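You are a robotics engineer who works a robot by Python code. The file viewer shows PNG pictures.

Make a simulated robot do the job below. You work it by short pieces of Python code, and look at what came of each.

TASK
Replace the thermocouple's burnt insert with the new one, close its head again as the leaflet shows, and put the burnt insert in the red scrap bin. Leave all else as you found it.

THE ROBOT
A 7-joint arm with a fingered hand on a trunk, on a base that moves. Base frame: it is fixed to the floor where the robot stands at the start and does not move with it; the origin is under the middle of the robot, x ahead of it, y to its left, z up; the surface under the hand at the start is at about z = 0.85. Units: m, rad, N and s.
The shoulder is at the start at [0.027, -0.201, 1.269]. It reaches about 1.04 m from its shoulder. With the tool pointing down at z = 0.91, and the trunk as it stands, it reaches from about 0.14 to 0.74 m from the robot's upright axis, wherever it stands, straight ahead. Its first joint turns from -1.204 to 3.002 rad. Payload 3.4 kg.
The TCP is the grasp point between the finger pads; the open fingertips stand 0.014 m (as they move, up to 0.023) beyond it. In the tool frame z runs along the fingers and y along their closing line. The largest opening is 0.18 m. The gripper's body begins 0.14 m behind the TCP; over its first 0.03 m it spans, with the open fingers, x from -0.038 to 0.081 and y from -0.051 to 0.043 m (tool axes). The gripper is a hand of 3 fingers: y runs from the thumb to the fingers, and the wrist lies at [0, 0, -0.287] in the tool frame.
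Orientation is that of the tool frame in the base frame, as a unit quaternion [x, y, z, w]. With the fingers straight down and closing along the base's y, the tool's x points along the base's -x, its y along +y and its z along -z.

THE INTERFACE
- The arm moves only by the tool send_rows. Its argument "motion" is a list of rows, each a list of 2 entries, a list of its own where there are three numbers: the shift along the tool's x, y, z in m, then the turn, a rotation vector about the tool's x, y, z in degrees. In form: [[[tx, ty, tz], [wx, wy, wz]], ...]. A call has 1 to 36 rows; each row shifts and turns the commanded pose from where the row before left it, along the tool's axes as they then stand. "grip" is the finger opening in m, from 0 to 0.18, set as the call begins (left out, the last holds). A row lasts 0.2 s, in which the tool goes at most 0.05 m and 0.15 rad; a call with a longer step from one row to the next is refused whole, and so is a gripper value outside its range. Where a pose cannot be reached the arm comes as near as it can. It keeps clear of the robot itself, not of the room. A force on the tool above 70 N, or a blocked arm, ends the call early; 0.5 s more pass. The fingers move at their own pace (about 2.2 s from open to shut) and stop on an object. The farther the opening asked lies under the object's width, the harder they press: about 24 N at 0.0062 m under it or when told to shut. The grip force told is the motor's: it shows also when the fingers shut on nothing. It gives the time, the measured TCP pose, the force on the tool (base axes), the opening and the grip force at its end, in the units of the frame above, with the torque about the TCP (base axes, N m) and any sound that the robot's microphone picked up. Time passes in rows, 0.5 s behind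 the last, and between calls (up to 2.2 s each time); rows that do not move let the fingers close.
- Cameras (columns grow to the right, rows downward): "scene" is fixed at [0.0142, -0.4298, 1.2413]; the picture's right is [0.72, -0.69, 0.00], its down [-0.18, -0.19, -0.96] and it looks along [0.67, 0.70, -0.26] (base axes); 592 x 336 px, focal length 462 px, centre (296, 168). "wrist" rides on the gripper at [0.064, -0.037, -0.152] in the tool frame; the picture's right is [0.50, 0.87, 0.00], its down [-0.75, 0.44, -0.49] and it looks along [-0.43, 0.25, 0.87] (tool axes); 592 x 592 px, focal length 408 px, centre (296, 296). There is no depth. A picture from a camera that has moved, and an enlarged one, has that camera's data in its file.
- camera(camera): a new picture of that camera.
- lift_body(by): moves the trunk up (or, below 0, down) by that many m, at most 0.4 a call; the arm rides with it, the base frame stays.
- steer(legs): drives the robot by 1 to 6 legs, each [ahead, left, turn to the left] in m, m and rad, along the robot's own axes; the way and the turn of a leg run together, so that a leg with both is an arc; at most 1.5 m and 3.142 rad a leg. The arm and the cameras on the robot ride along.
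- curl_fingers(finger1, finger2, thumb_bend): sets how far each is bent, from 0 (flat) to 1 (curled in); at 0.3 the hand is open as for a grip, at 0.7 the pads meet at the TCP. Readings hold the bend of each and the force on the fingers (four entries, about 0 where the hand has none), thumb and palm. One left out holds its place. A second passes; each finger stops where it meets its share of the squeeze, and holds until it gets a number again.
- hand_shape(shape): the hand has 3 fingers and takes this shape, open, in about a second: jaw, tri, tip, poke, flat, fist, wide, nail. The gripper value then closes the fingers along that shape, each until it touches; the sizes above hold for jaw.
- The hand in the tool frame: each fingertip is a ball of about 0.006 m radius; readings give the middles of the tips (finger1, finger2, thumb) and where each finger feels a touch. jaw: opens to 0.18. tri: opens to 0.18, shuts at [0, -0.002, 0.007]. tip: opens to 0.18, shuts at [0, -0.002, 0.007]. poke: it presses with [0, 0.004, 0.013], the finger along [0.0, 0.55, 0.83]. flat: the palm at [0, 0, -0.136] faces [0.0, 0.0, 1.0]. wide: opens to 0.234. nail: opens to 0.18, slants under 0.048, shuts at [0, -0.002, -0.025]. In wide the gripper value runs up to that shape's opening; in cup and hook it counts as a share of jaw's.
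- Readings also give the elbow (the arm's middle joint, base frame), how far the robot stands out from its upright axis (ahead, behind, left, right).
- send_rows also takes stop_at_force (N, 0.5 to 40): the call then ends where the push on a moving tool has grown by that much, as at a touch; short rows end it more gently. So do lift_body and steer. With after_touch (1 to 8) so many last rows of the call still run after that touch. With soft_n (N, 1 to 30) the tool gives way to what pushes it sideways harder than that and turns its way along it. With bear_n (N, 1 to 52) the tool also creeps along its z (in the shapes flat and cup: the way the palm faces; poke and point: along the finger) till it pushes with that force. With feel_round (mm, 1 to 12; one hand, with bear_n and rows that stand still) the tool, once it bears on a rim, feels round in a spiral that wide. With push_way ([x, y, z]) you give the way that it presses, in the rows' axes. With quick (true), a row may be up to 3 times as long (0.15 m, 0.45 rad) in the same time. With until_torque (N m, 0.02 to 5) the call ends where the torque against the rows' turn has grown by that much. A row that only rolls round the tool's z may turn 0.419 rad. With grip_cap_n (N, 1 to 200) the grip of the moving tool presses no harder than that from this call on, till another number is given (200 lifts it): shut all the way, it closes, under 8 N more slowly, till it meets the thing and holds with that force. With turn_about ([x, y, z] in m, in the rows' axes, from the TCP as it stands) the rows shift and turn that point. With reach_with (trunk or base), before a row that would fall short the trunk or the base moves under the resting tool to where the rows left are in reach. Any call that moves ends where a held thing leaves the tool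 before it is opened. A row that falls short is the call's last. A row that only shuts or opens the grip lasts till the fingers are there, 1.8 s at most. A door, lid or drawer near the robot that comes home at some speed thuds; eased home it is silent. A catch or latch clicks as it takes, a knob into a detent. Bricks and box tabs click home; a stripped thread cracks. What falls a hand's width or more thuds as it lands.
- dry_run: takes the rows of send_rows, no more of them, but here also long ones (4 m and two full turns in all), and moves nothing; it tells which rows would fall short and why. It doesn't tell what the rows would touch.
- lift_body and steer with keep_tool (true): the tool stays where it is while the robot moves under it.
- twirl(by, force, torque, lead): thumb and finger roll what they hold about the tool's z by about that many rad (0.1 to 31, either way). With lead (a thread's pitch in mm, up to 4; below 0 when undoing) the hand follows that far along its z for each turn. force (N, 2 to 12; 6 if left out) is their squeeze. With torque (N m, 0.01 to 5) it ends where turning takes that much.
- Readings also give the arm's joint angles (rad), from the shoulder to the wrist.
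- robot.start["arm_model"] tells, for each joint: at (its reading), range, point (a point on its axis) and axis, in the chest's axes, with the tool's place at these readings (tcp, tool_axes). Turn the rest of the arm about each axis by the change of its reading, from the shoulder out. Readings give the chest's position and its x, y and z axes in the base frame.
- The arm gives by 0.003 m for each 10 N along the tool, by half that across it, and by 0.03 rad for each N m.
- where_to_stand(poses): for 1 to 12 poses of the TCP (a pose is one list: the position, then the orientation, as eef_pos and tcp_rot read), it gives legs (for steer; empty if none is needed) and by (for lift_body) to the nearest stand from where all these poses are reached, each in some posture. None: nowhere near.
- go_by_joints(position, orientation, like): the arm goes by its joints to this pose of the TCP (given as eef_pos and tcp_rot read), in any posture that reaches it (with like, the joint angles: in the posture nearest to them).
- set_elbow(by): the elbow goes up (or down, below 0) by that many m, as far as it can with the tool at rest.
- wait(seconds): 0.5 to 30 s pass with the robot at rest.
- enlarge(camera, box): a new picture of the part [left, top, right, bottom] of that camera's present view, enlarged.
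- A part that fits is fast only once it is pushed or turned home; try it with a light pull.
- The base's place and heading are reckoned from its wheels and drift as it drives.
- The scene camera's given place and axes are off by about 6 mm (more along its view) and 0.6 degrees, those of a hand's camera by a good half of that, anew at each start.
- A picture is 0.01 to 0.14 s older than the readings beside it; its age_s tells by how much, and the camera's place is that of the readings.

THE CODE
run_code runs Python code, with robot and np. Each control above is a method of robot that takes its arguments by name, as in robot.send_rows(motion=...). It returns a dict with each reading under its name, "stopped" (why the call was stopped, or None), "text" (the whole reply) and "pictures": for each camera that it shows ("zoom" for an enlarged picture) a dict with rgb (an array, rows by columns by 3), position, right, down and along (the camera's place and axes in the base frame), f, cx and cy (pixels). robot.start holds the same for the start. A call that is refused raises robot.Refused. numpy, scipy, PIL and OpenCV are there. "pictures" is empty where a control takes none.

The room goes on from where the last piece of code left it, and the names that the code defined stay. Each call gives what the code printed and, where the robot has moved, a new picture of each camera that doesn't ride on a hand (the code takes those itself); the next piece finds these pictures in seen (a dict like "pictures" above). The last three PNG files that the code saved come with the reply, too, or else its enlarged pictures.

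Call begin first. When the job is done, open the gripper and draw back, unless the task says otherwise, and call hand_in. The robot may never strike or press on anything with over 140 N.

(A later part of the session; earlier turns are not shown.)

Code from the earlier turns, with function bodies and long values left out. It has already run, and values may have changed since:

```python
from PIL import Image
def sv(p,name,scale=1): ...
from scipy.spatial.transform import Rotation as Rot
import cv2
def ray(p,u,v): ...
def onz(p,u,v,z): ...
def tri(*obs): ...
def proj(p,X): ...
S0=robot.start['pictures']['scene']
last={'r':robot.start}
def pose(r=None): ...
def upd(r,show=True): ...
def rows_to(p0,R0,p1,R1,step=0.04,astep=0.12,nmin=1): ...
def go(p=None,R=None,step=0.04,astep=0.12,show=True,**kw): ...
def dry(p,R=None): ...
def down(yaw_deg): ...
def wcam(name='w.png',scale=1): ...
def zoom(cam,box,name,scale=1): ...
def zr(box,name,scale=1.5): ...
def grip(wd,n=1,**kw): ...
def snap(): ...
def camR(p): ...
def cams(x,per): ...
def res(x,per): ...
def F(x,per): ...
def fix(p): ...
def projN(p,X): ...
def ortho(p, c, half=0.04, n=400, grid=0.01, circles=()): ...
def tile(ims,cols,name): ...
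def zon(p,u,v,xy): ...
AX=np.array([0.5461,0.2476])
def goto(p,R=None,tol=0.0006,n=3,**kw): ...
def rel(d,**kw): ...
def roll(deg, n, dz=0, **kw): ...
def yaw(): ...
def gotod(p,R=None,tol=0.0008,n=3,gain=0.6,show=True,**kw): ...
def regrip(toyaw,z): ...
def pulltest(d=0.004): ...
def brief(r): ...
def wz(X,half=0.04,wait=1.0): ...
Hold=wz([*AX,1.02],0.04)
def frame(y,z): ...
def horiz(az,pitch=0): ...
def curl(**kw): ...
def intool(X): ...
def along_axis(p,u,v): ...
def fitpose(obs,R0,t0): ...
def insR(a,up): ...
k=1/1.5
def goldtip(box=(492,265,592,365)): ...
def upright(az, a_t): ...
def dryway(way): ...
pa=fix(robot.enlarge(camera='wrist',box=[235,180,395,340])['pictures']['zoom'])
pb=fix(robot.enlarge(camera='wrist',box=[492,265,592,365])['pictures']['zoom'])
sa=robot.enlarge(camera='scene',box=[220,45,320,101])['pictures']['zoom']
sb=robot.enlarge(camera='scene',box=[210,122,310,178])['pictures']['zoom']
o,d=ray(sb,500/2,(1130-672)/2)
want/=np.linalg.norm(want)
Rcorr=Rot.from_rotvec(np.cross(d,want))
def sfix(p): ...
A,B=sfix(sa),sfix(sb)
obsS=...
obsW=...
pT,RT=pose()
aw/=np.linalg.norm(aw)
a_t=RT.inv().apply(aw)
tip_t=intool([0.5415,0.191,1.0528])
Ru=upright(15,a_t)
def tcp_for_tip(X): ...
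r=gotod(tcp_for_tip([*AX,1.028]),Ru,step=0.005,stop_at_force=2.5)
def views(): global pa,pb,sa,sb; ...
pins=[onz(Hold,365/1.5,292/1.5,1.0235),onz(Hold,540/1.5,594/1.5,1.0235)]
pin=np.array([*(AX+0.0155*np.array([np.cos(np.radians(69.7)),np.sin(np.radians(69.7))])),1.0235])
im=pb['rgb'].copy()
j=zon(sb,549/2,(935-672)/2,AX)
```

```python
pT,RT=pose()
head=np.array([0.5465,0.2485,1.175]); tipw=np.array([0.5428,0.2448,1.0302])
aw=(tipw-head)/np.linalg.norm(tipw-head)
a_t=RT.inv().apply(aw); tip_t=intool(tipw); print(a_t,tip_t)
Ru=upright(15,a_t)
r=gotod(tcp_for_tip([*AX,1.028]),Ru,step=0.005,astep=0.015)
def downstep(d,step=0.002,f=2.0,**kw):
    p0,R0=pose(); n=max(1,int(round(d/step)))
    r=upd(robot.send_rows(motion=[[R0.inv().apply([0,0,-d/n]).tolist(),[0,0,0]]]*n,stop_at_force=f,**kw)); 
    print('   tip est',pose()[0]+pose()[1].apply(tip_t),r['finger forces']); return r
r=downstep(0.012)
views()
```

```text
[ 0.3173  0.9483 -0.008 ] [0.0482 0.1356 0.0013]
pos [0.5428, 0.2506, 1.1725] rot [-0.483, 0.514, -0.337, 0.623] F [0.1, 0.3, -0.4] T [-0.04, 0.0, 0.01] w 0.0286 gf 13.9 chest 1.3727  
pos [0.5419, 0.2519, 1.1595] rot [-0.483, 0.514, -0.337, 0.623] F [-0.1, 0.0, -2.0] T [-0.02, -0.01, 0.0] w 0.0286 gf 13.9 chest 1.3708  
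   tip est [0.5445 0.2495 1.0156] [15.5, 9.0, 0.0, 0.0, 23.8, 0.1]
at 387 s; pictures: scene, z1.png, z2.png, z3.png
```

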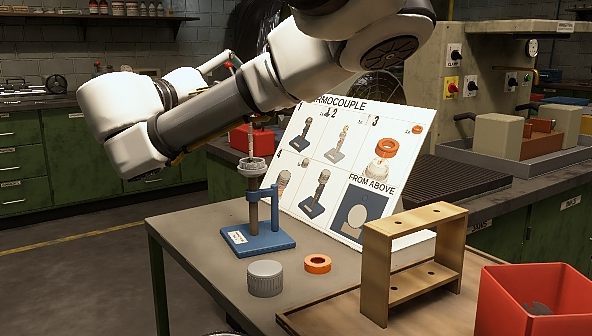

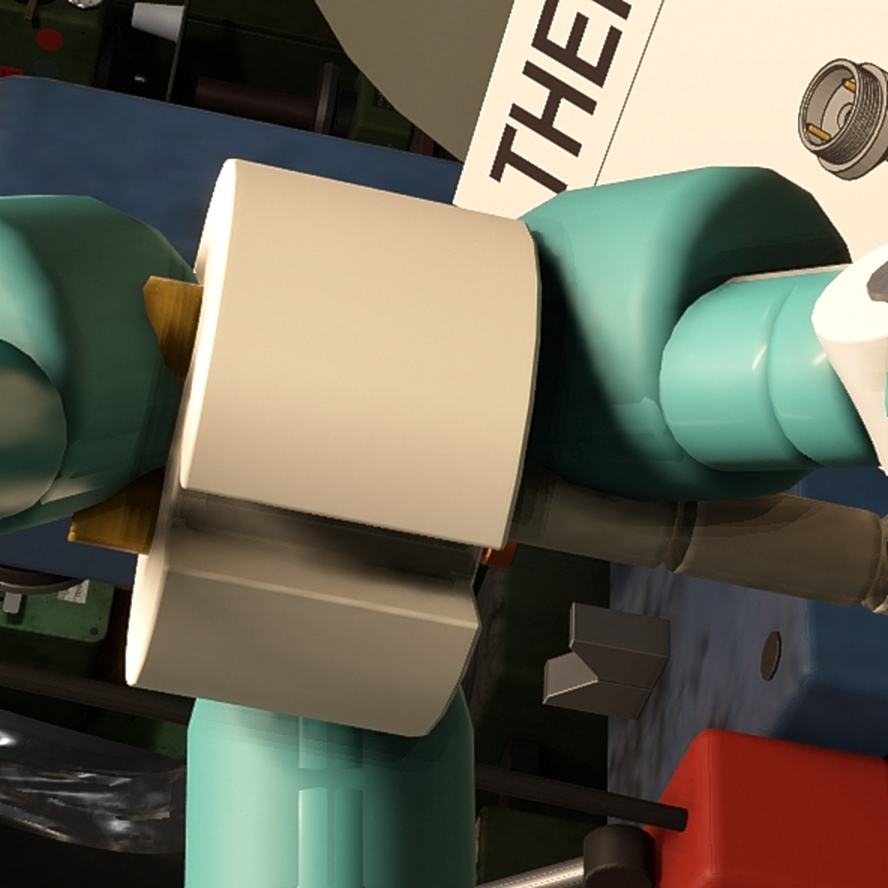

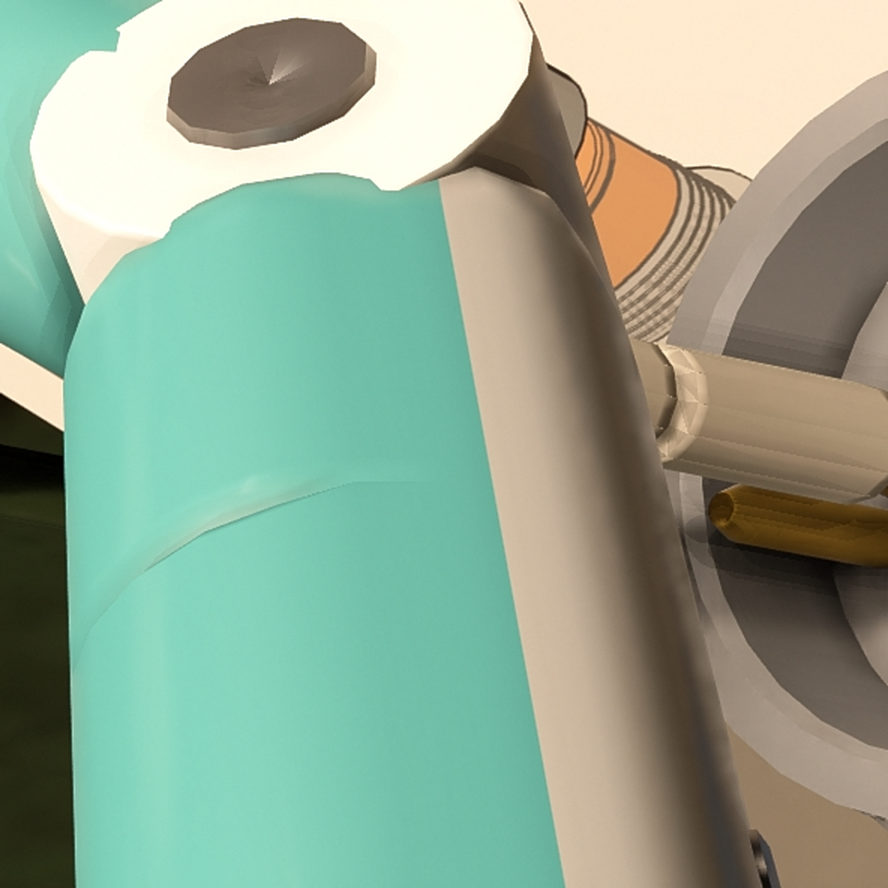

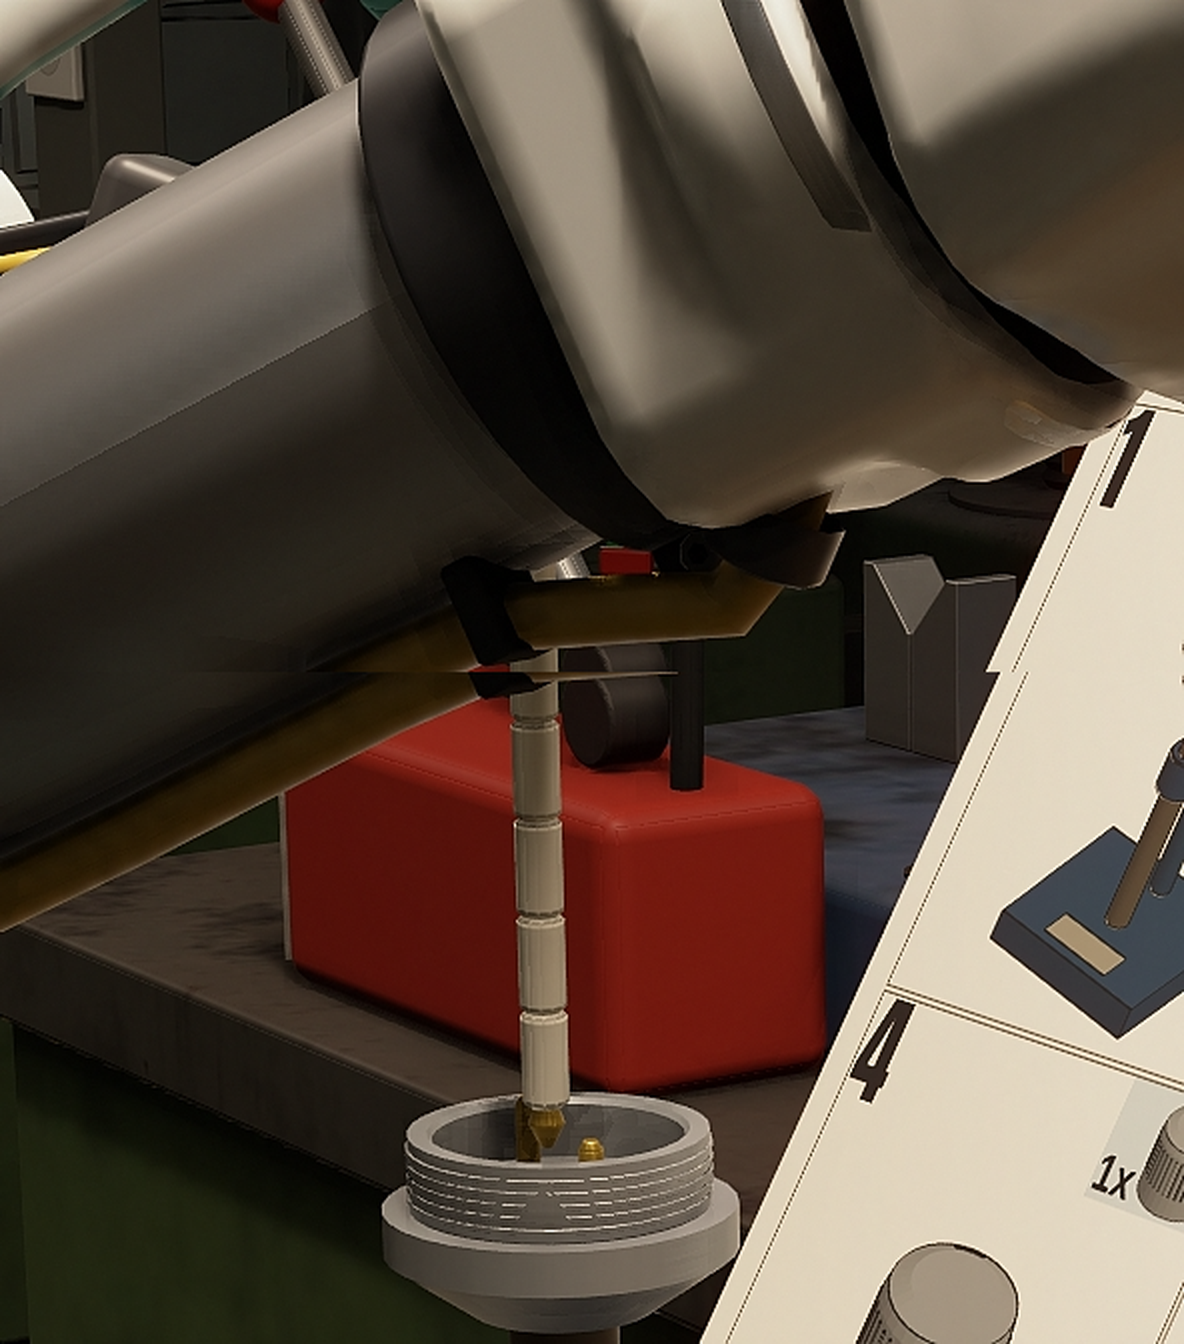

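```python
print(last['r']['elbow'])
print('tip',zon(sb,547/2,(1146-672)/2,AX),'upper',zon(sb,535/2,(720-672)/2,AX))
j=zon(sb,544/2,(1012-672)/2,AX); print('joint',j,'by wrist',onz(pb,676/1.5,404/1.5,j[2]),'pin off',onz(pb,724/1.5,510/1.5,1.0235)-pin)
r=upd(robot.set_elbow(by=0.15)); print(r['elbow'])
r=rel([0.0014,-0.0014,0])
views()
```

```text
[0.3881, -0.1399, 1.2726]
tip [0.5445 0.2489 1.0186] upper [0.5444 0.2489 1.0884]
joint [0.5446 0.2488 1.0409] by wrist [0.5425 0.2476 1.0409] pin off [-0.001  -0.0001  0.    ]
pos [0.5425, 0.2534, 1.1605] rot [-0.483, 0.513, -0.335, 0.625] F [0.9, 0.0, -0.5] T [0.0, 0.04, 0.01] w 0.0286 gf 14.2 chest 1.3696  
[0.3747, -0.0573, 1.4156]
pos [0.5444, 0.2493, 1.1602] rot [-0.483, 0.513, -0.336, 0.625] F [-0.4, -0.2, -0.5] T [0.01, 0.01, 0.04] w 0.0286 gf 13.4 chest 1.369
at 390 s; pictures: scene, z1.png, z2.png, z3.png
```

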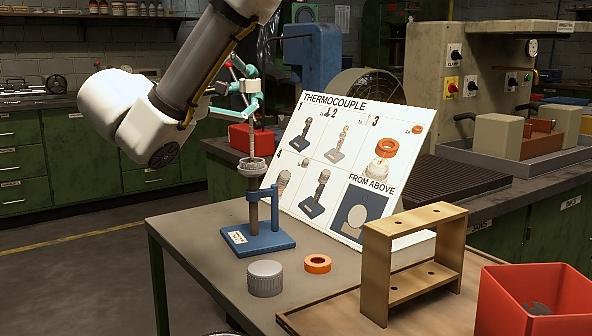

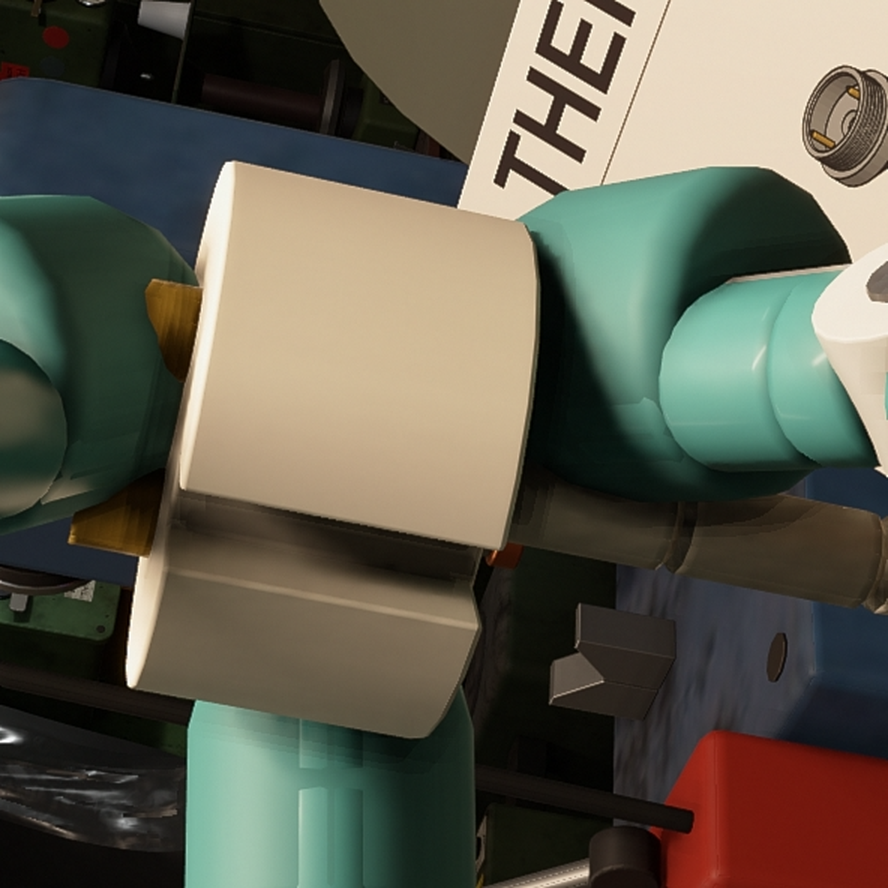

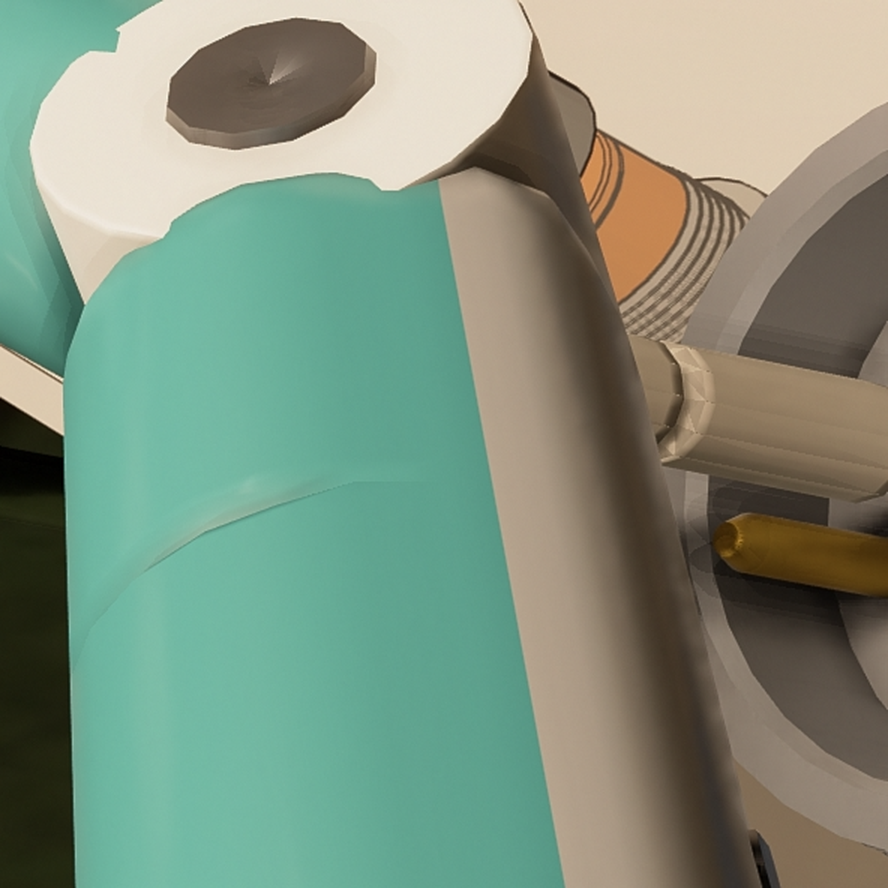

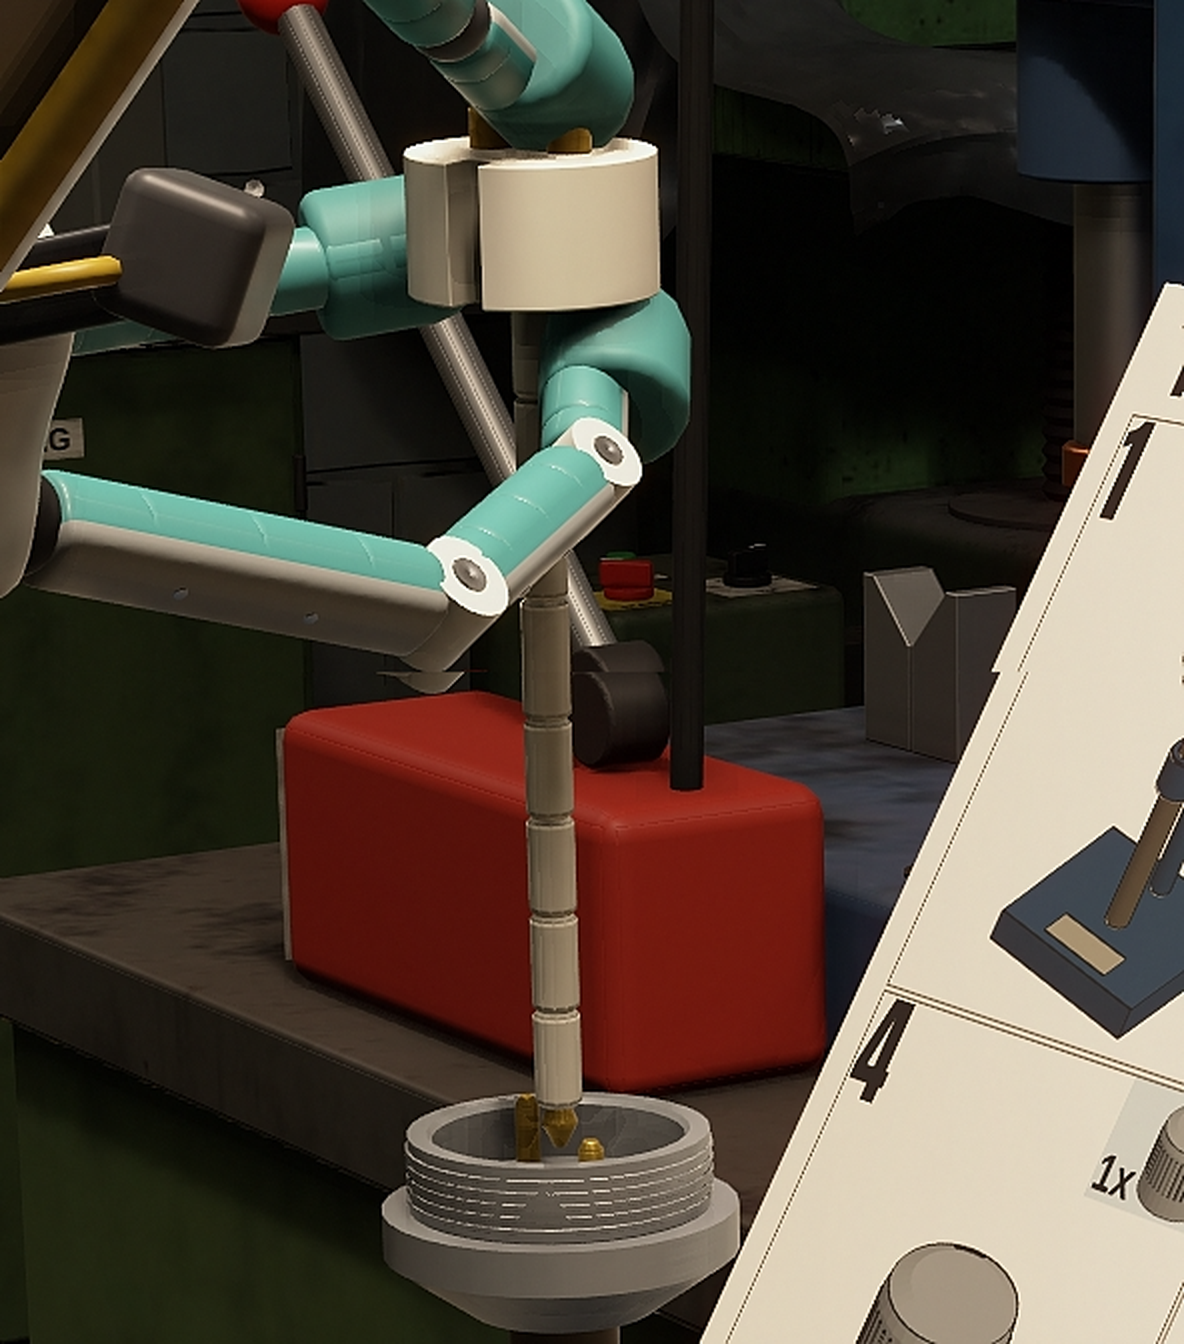

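```python
ref=fix(snap())
rel([0.0005,0.0005,0])
ims=[]
for i in range(3):
    r=downstep(0.010)
    ims.append(robot.enlarge(camera='wrist',box=[472,260,592,380])['pictures']['zoom']['rgb'])
    if r['stopped']: break
tile([cv2.resize(i,(500,500)) for i in ims],3,'a.png')
print(r['elbow'])
zoom('scene',[185,80,335,190],'z1.png',2);
```

```text
pos [0.5424, 0.2505, 1.1627] rot [-0.483, 0.513, -0.336, 0.625] F [-0.2, 0.2, -1.5] T [0.05, 0.0, -0.02] w 0.0286 gf 13.9 chest 1.3738  
pos [0.5422, 0.2502, 1.1494] rot [-0.483, 0.513, -0.335, 0.625] F [-0.6, 0.3, -1.3] T [0.02, 0.01, 0.02] w 0.0286 gf 14.5 chest 1.3371  
   tip est [0.545  0.2483 1.0055] [15.3, 8.7, 0.1, 0.1, 23.7, 0.1]
pos [0.5433, 0.2494, 1.1409] rot [-0.483, 0.514, -0.335, 0.625] F [-0.1, 0.9, 0.1] T [-0.03, -0.01, 0.01] w 0.0279 gf 14.3 chest 1.3353  
   tip est [0.546  0.2476 0.997 ] [15.1, 8.9, 0.0, 0.0, 23.4, 0.0]
pos [0.5444, 0.2504, 1.1289] rot [-0.483, 0.513, -0.335, 0.625] F [0.3, -0.2, -1.0] T [0.04, 0.04, 0.05] w 0.0283 gf 13.8 chest 1.3358  
   tip est [0.5472 0.2485 0.985 ] [15.1, 8.8, 0.0, 0.1, 23.7, 0.1]
[0.3977, -0.1341, 1.2598]
at 396 s; pictures: scene, a.png, z1.png
```

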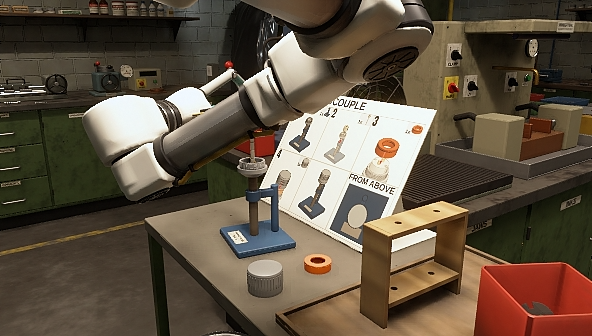

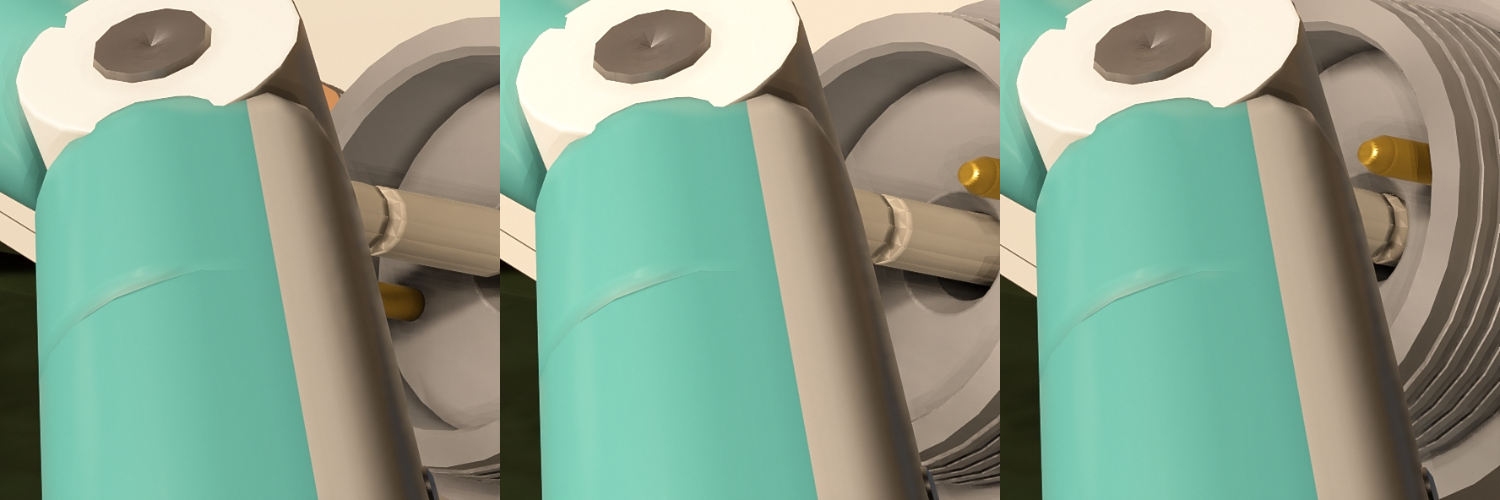

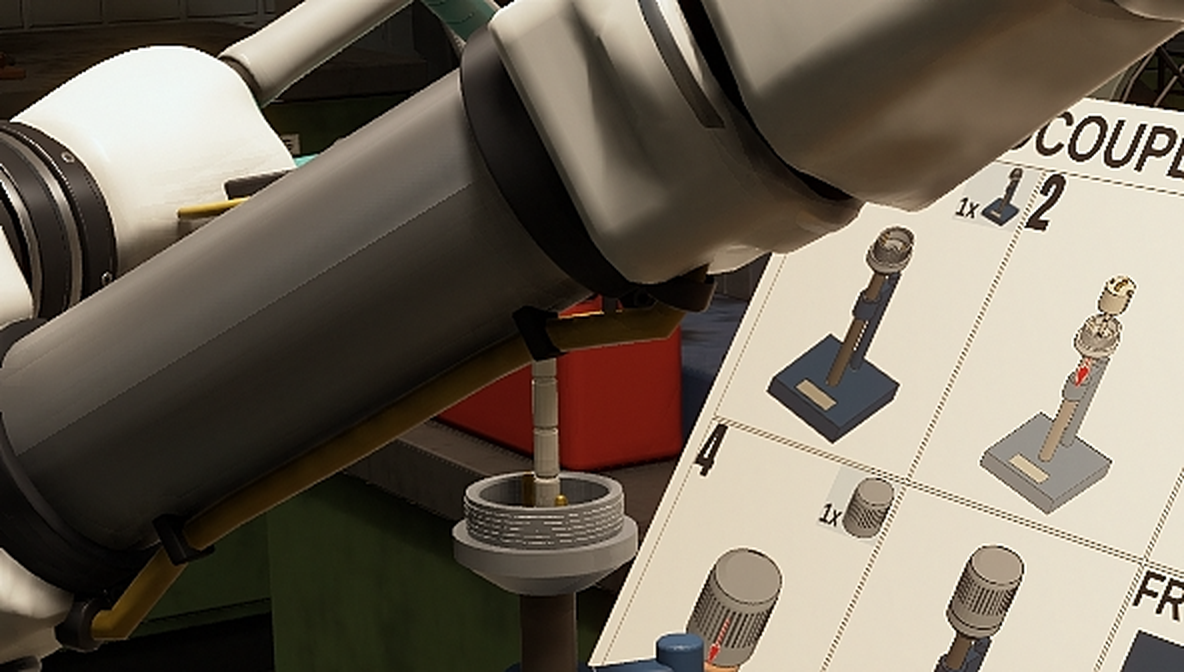

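```python
ims=[]
for i in range(6):
    if pose()[0][2]<1.068: break
    r=downstep(min(0.015,pose()[0][2]-1.064),step=0.0025,f=3); print(r['elbow'])
    ims.append(robot.enlarge(camera='wrist',box=[235,160,535,460])['pictures']['zoom']['rgb'])
    if r['stopped'] or r['elbow'][2]<1.17: break
tile([cv2.resize(i,(500,500)) for i in ims],3,'a.png')
```

```text
pos [0.5432, 0.2515, 1.1148] rot [-0.483, 0.513, -0.335, 0.625] F [-0.4, -0.8, -0.7] T [0.01, 0.0, -0.03] w 0.0283 gf 14.3 chest 1.3367  
   tip est [0.546  0.2496 0.9709] [15.5, 8.7, 0.1, 0.0, 24.0, 0.0]
[0.3845, -0.1439, 1.2209]
pos [0.5439, 0.2501, 1.0991] rot [-0.483, 0.513, -0.335, 0.625] F [0.7, -0.5, -1.1] T [0.01, 0.01, -0.02] w 0.0285 gf 13.8 chest 1.3367  
   tip est [0.5467 0.2482 0.9552] [15.1, 8.8, 0.0, 0.1, 23.8, 0.1]
[0.384, -0.1457, 1.212]
pos [0.5433, 0.2505, 1.0835] rot [-0.483, 0.513, -0.336, 0.625] F [-0.5, 0.1, 0.2] T [0.02, -0.04, -0.01] w 0.0285 gf 14.7 chest 1.3383  
   tip est [0.5463 0.2484 0.9396] [15.9, 9.0, 0.1, 0.0, 24.9, 0.0]
[0.3752, -0.1483, 1.1901]
pos [0.5438, 0.2515, 1.0676] rot [-0.483, 0.513, -0.336, 0.625] F [2.4, 2.3, 0.8] T [0.03, -0.03, 0.03] w 0.0281 gf 13.4 chest 1.3384  
   tip est [0.5468 0.2494 0.9237] [15.5, 8.6, 0.0, 0.0, 24.7, 0.0]
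[0.3707, -0.1494, 1.1832]
at 404 s; pictures: scene, a.png
```

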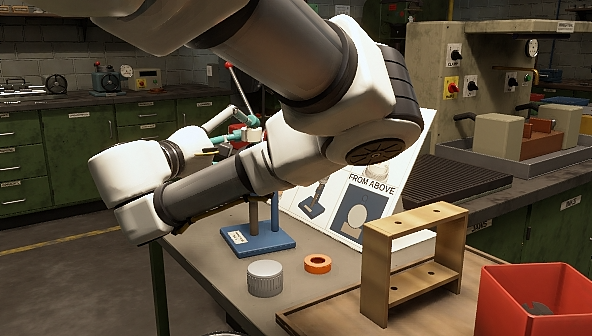

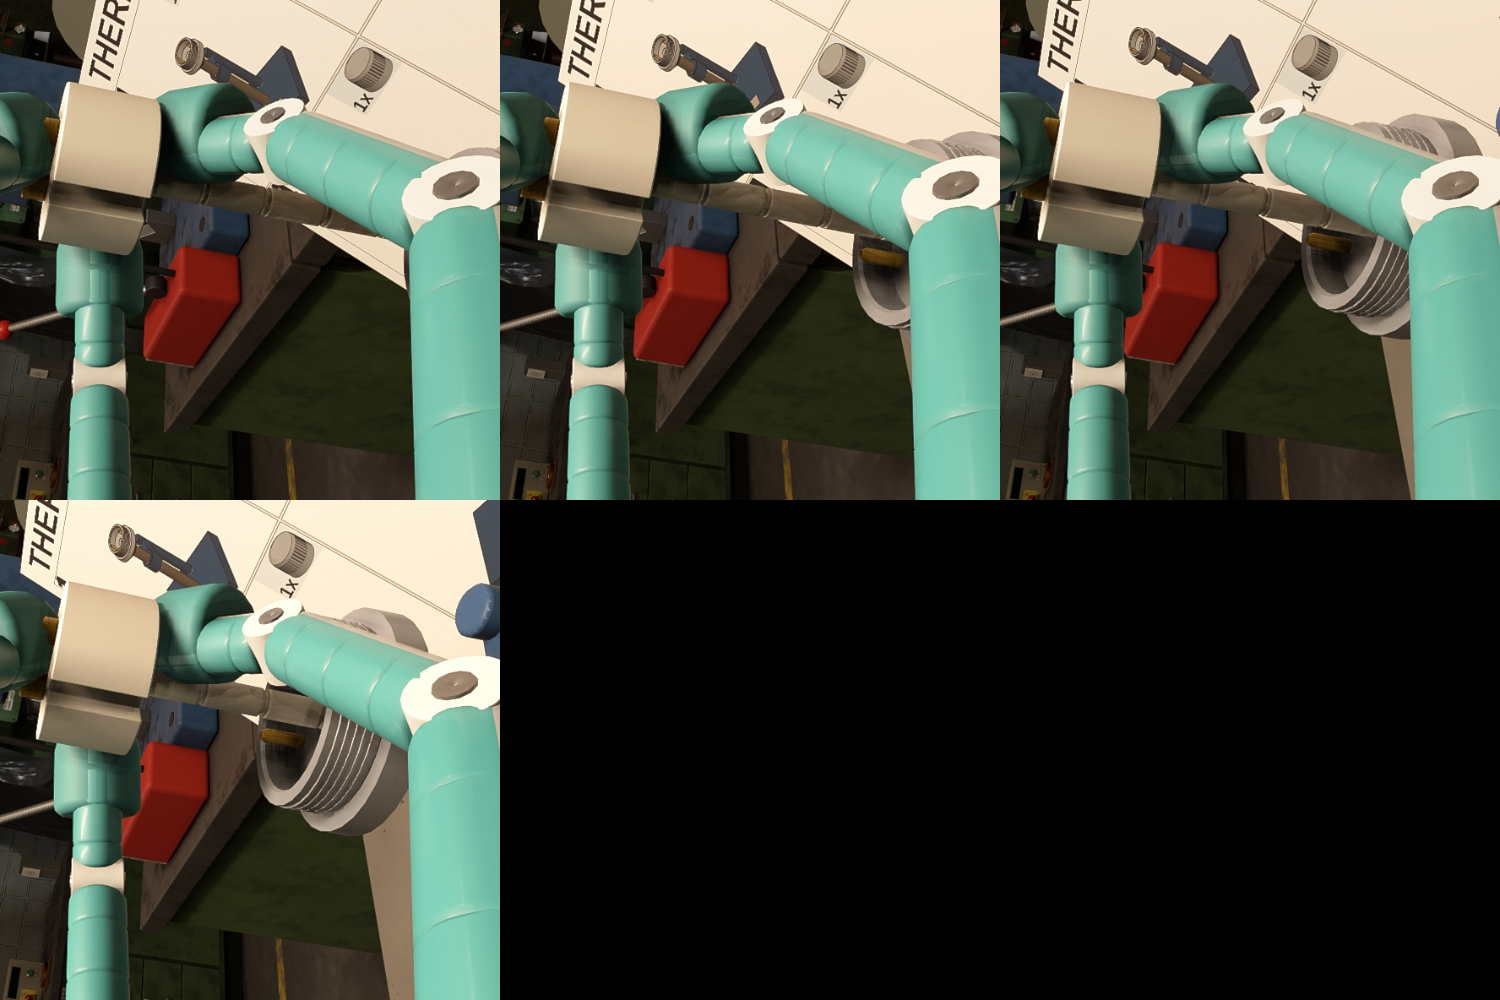

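```python
def meanF(t=1.0):
    r=upd(robot.wait(seconds=t),False); print('meanF',r['mean force'],r['ft_torque'],r['eef_pos']); return np.array(r['mean force'])
Fm=meanF()
for i in range(3):
    if np.linalg.norm(Fm[:2])<0.8: break
    d=np.r_[Fm[:2]/np.linalg.norm(Fm[:2])*0.001,0]; rel(d); Fm=meanF()
r=downstep(0.006,step=0.002,f=3); Fm=meanF()
zoom('wrist',[235,160,535,460],'z1.png',1.5); print(last['r']['elbow'])
```

```text
meanF [1.73, 1.73, 0.46] [0.05, -0.01, -0.01] [0.5438, 0.2517, 1.0672]
pos [0.5456, 0.251, 1.0684] rot [-0.483, 0.513, -0.335, 0.625] F [0.1, 1.4, -0.2] T [0.02, 0.01, 0.02] w 0.0285 gf 14.3 chest 1.3383  
meanF [0.3, 0.44, -0.87] [0.04, -0.03, 0.0] [0.5456, 0.251, 1.0684]
pos [0.5442, 0.2514, 1.0626] rot [-0.483, 0.512, -0.336, 0.626] F [-0.2, 0.8, -1.1] T [0.0, -0.02, 0.01] w 0.0282 gf 13.8 chest 1.3383  
   tip est [0.5475 0.2494 0.9187] [16.5, 8.5, 0.0, 0.0, 25.4, 0.0]
meanF [0.26, 0.69, -0.91] [0.03, 0.0, 0.01] [0.5442, 0.2514, 1.0627]
[0.3683, -0.1455, 1.1781]
at 408 s; pictures: scene, z1.png
```

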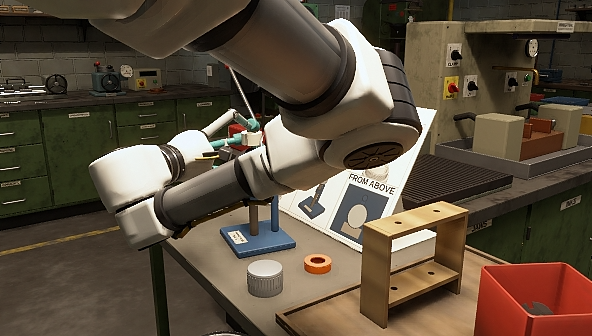

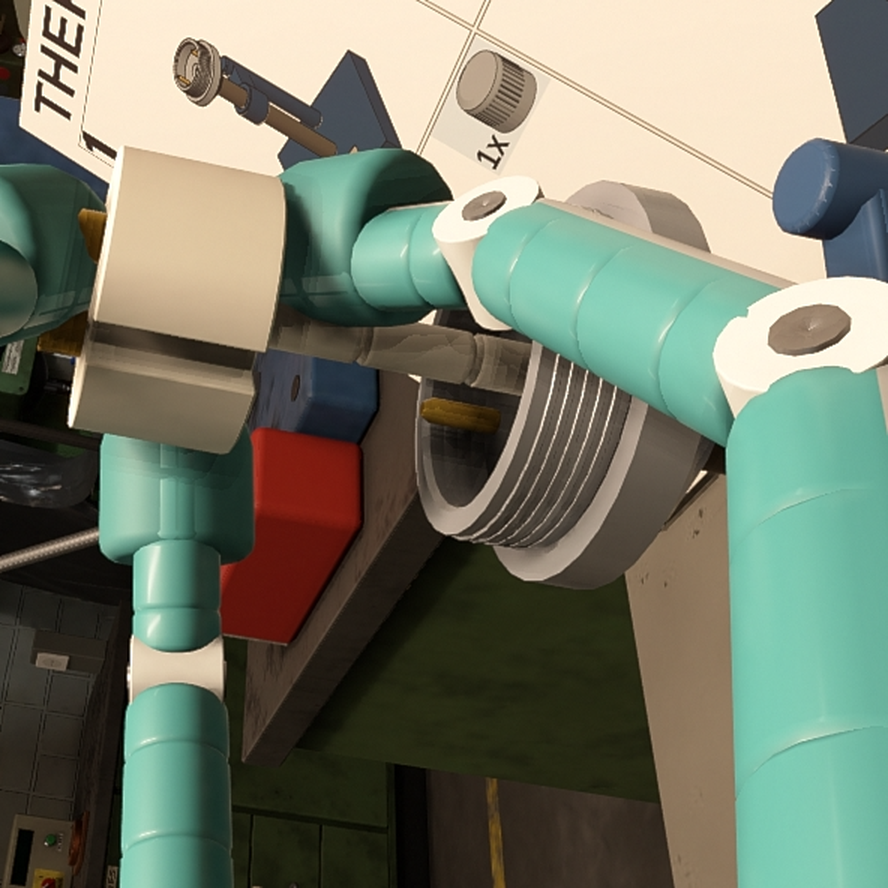

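```python
r=downstep(0.016,step=0.001,f=2.5); print(r['elbow'],r.get('touch'))
Fm=meanF()
zoom('wrist',[235,160,535,460],'z1.png',1.5);
```

```text
pos [0.5442, 0.252, 1.0586] rot [-0.483, 0.513, -0.335, 0.625] F [0.9, 2.4, -2.2] T [0.02, 0.02, -0.04] w 0.0289 gf 14.3 chest 1.3395 STOP stopped in row 7: the force on the tool changed by as much as was aske 
   tip est [0.547  0.2501 0.9147] [16.7, 8.9, 0.1, 0.0, 24.7, 0.1]
[0.3673, -0.149, 1.1778] [[0.0124, 0.007, 0.0034], [-0.0105, 0.0074, 0.0052], [-0.0001, -0.0169, 0.0007]]
meanF [0.97, 1.57, -2.0] [0.04, 0.03, 0.0] [0.5438, 0.2524, 1.0591]
at 411 s; pictures: scene, z1.png
```

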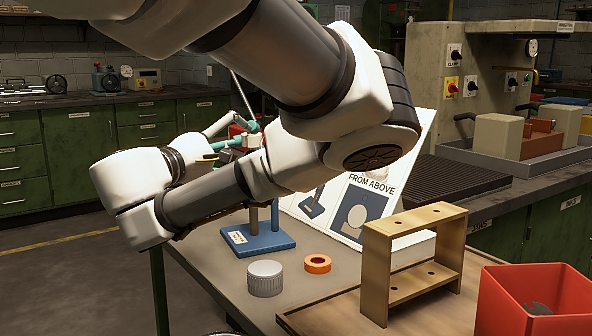

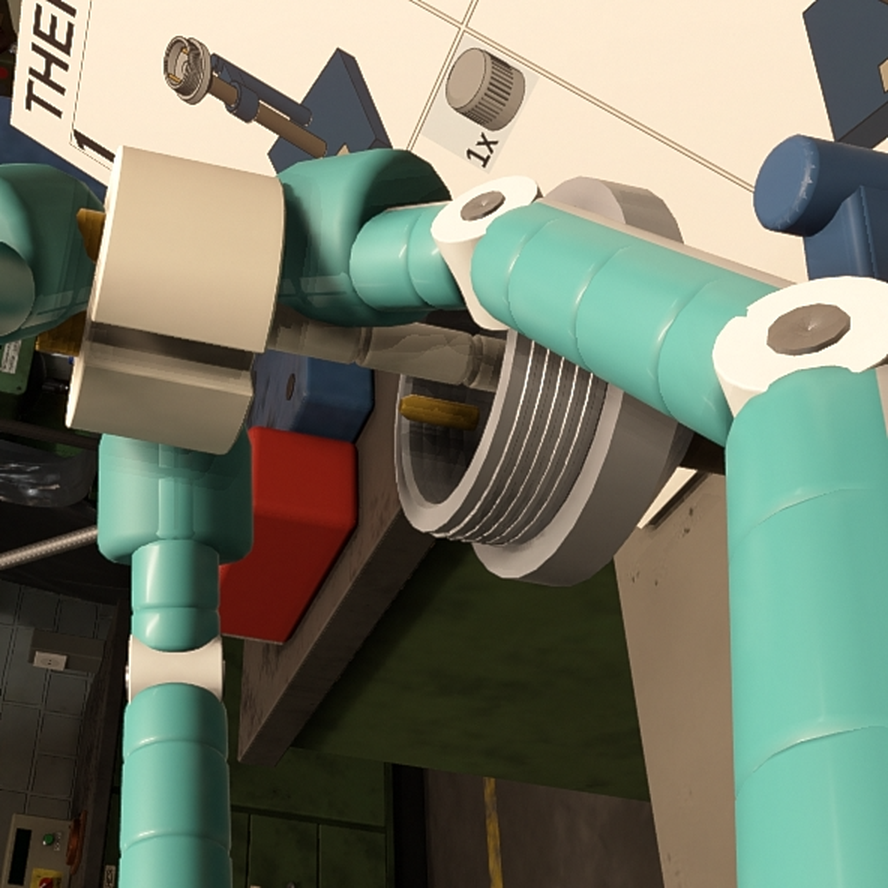

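```python
r=grip(0.0,n=3,grip_cap_n=5)
rel([0.0005,0.001,0]); Fm=meanF()
r=downstep(0.012,step=0.001,f=2.5); print(r['elbow'],r.get('touch'))
Fm=meanF()
zoom('wrist',[235,160,535,460],'z1.png',1.5);
```

```text
w 0.0284 gf 5.3 tips [[0.0145, 0.0092, 0.0055], [-0.0148, 0.0091, 0.006], [0.0004, -0.018, 0.0058]] ff [7.4, 2.3, 0.0, 0.0, 17.1, 0.0] F [0.7, 1.1, -0.6] T [-0.01, -0.01, 0.01] None
pos [0.5458, 0.2522, 1.0597] rot [-0.483, 0.513, -0.335, 0.626] F [-0.5, -0.7, -0.4] T [0.03, 0.01, 0.05] w 0.0278 gf 5.2 chest 1.3395  
meanF [0.03, 0.58, -1.15] [0.01, 0.01, 0.01] [0.5459, 0.2522, 1.0598]
pos [0.5446, 0.2514, 1.0527] rot [-0.484, 0.513, -0.336, 0.624] F [0.0, 0.6, 0.1] T [-0.05, 0.01, -0.03] w 0.0286 gf 5.2 chest 1.3393 STOP stopped in row 9: the force on the tool changed by as much as was aske 
   tip est [0.5473 0.249  0.9088] [8.7, 1.7, 0.1, 0.1, 6.2, 0.0]
[0.3672, -0.1451, 1.1729] [[0.0179, 0.0103, 0.0009], [-0.0116, 0.0066, 0.005], [0.0001, -0.0188, 0.0021]]
meanF [-0.6, 0.09, 0.74] [-0.03, 0.08, 0.01] [0.5447, 0.2514, 1.0529]
at 417 s; pictures: scene, z1.png
```

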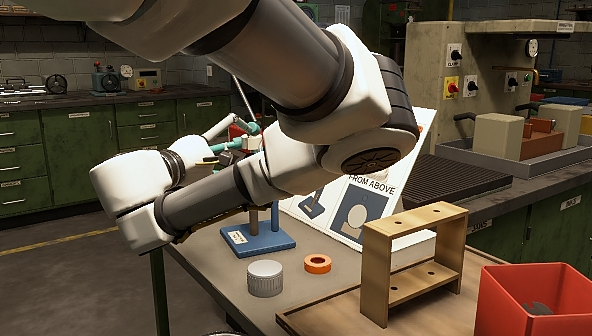

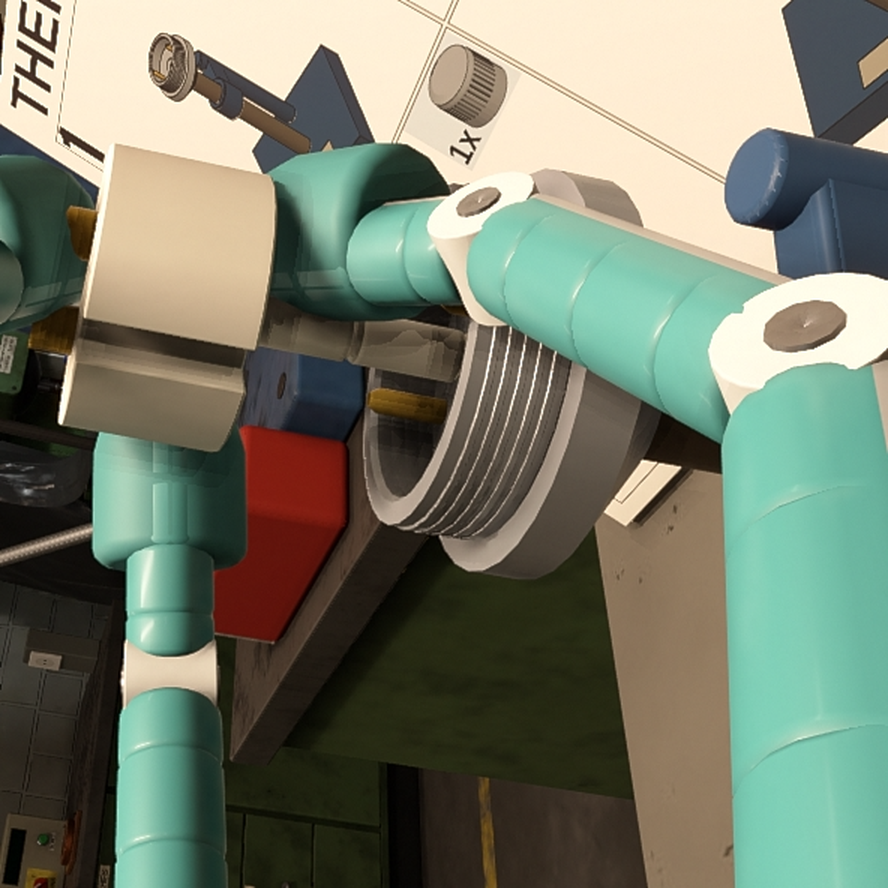

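```python
rel([0,0,0.004])
ims=[]
for wd in [0.036,0.042,0.048,0.054,0.060,0.068]:
    r=grip(wd,n=2); print(r.get('touch'),[l for l in r['text'].split('\n') if 'heard' in l])
    ims.append(robot.enlarge(camera='wrist',box=[215,140,515,440])['pictures']['zoom']['rgb'])
    if r['ft_force'][2]>2: rel([0,0,0.002])
tile([cv2.resize(i,(500,500)) for i in ims],3,'a.png')
```

```text
pos [0.5452, 0.2509, 1.0582] rot [-0.484, 0.513, -0.335, 0.625] F [0.4, 1.2, -0.8] T [0.01, 0.03, 0.01] w 0.0301 gf 5.5 chest 1.3393  
w 0.0343 gf 0.1 tips [[0.0187, 0.0114, 0.0073], [-0.0181, 0.0099, 0.006], [0.0, -0.021, 0.0064]] ff [1.0, 0.0, 0.0, 0.1, 0.1, 0.0] F [-0.3, -0.5, -0.7] T [0.01, 0.0, 0.01] None
[[0.0161, 0.0061, 0.0061], None, None] []
w 0.0423 gf 0.1 tips [[0.0259, 0.0137, 0.0065], [-0.0232, 0.0126, 0.0071], [0.0001, -0.0266, 0.0075]] ff [1.5, 0.0, 0.1, 0.1, 0.0, 0.1] F [-0.5, 0.0, -0.1] T [-0.05, 0.01, 0.01] None
[[0.0291, 0.0159, 0.0009], None, None] []
w 0.0475 gf 0.0 tips [[0.0262, 0.0148, 0.0075], [-0.0258, 0.0145, 0.0078], [-0.0006, -0.0295, 0.007]] ff [2.1, 0.0, 0.1, 0.1, 0.1, 0.0] F [0.9, 0.6, -0.3] T [-0.04, 0.03, -0.03] None
[[0.0328, 0.021, -0.0021], None, None] []
w 0.0538 gf 0.2 tips [[0.0288, 0.0165, 0.007], [-0.0298, 0.0168, 0.0076], [0.0005, -0.0325, 0.0069]] ff [2.8, 0.0, 0.0, 0.0, 0.0, 0.1] F [-0.7, 0.2, 1.2] T [-0.05, 0.03, 0.0] None
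[[0.0365, 0.0225, -0.0017], None, None] []
w 0.0612 gf 0.0 tips [[0.0336, 0.019, 0.0079], [-0.0324, 0.0182, 0.0064], [0.0002, -0.036, 0.0068]] ff [1.5, 0.0, 0.1, 0.1, 0.0, 0.0] F [-0.6, -1.8, 1.4] T [-0.07, -0.03, 0.0] None
[[0.037, 0.0256, -0.001], None, None] []
w 0.0676 gf 0.0 tips [[0.0347, 0.0202, 0.0063], [-0.0349, 0.0196, 0.0069], [-0.0001, -0.0401, 0.0063]] ff [1.9, 0.1, 0.0, 0.0, 0.1, 0.0] F [0.2, -2.2, 1.2] T [-0.08, -0.05, 0.0] None
[[0.0379, 0.0269, -0.0021], None, None] []
at 425 s; pictures: scene, a.png
```

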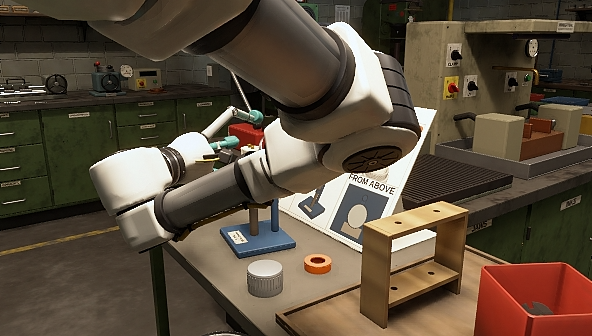

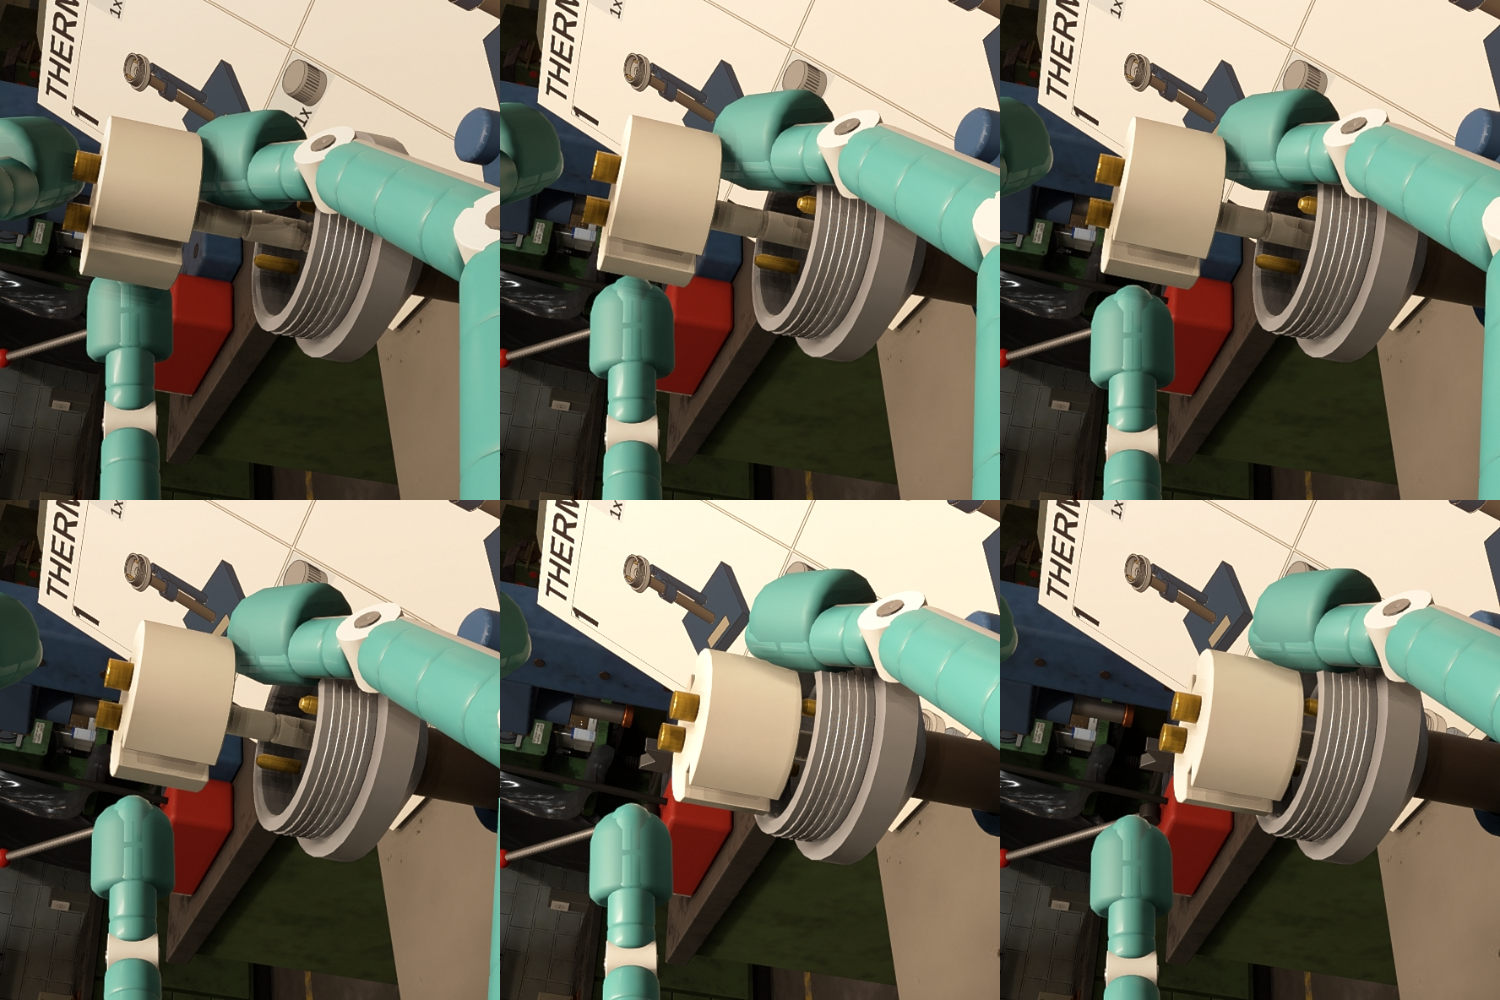

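```python
rel([0,-0.001,0.003])
r=grip(0.09,n=2)
p0,R0=pose()
r=go(p0-0.05*R0.apply([0,0,1])+[0,0,0.012],step=0.006,stop_at_force=5)
r=go(pose()[0]+[0,0,0.10],step=0.02); print(r['elbow'],r['joint angles'])
for yw in [-30,30,90,130]:
    print(yw); dryway([([0.53,0.235,1.15],down(yw))])
wcam('w.png');
```

```text
pos [0.5459, 0.2505, 1.0622] rot [-0.483, 0.513, -0.335, 0.625] F [-1.0, -0.3, 1.5] T [-0.02, -0.01, -0.01] w 0.0678 gf 0.0 chest 1.3391  
w 0.0895 gf 0.1 tips [[0.045, 0.0265, 0.0072], [-0.0438, 0.0244, 0.0069], [0.0005, -0.0517, 0.0068]] ff [0.0, 0.0, 0.1, 0.0, 0.1, 0.0] F [0.1, 0.0, 0.1] T [-0.03, -0.02, 0.0] None
pos [0.4977, 0.2372, 1.0748] rot [-0.483, 0.513, -0.335, 0.625] F [-0.2, 0.4, 0.0] T [0.02, 0.02, 0.01] w 0.0894 gf 0.1 chest 1.3384  
pos [0.4975, 0.2384, 1.1734] rot [-0.483, 0.513, -0.335, 0.625] F [-0.1, 0.6, 0.4] T [-0.03, 0.03, 0.0] w 0.0894 gf 0.0 chest 1.3475  
[0.3655, -0.1641, 1.1755] [1.14, -0.019, -1.932, 1.934, -0.508, -1.808, -1.103]
-30
7 every row is in reach
fingertips at the last pose, as now bent (base frame): [[0.505, 0.279, 1.143], [0.581, 0.234, 1.143], [0.505, 0.191, 1.143]]
30
6 every row is in reach
fingertips at the last pose, as now bent (base frame): [[0.479, 0.235, 1.143], [0.556, 0.279, 1.143], [0.556, 0.191, 1.143]]
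90
5 every row is in reach
fingertips at the last pose, as now bent (base frame): [[0.504, 0.191, 1.143], [0.505, 0.279, 1.143], [0.581, 0.235, 1.143]]
130
5 every row is in reach
fingertips at the last pose, as now bent (base frame): [[0.538, 0.184, 1.143], [0.482, 0.252, 1.143], [0.569, 0.268, 1.143]]
at 431 s; pictures: scene, w.png
```

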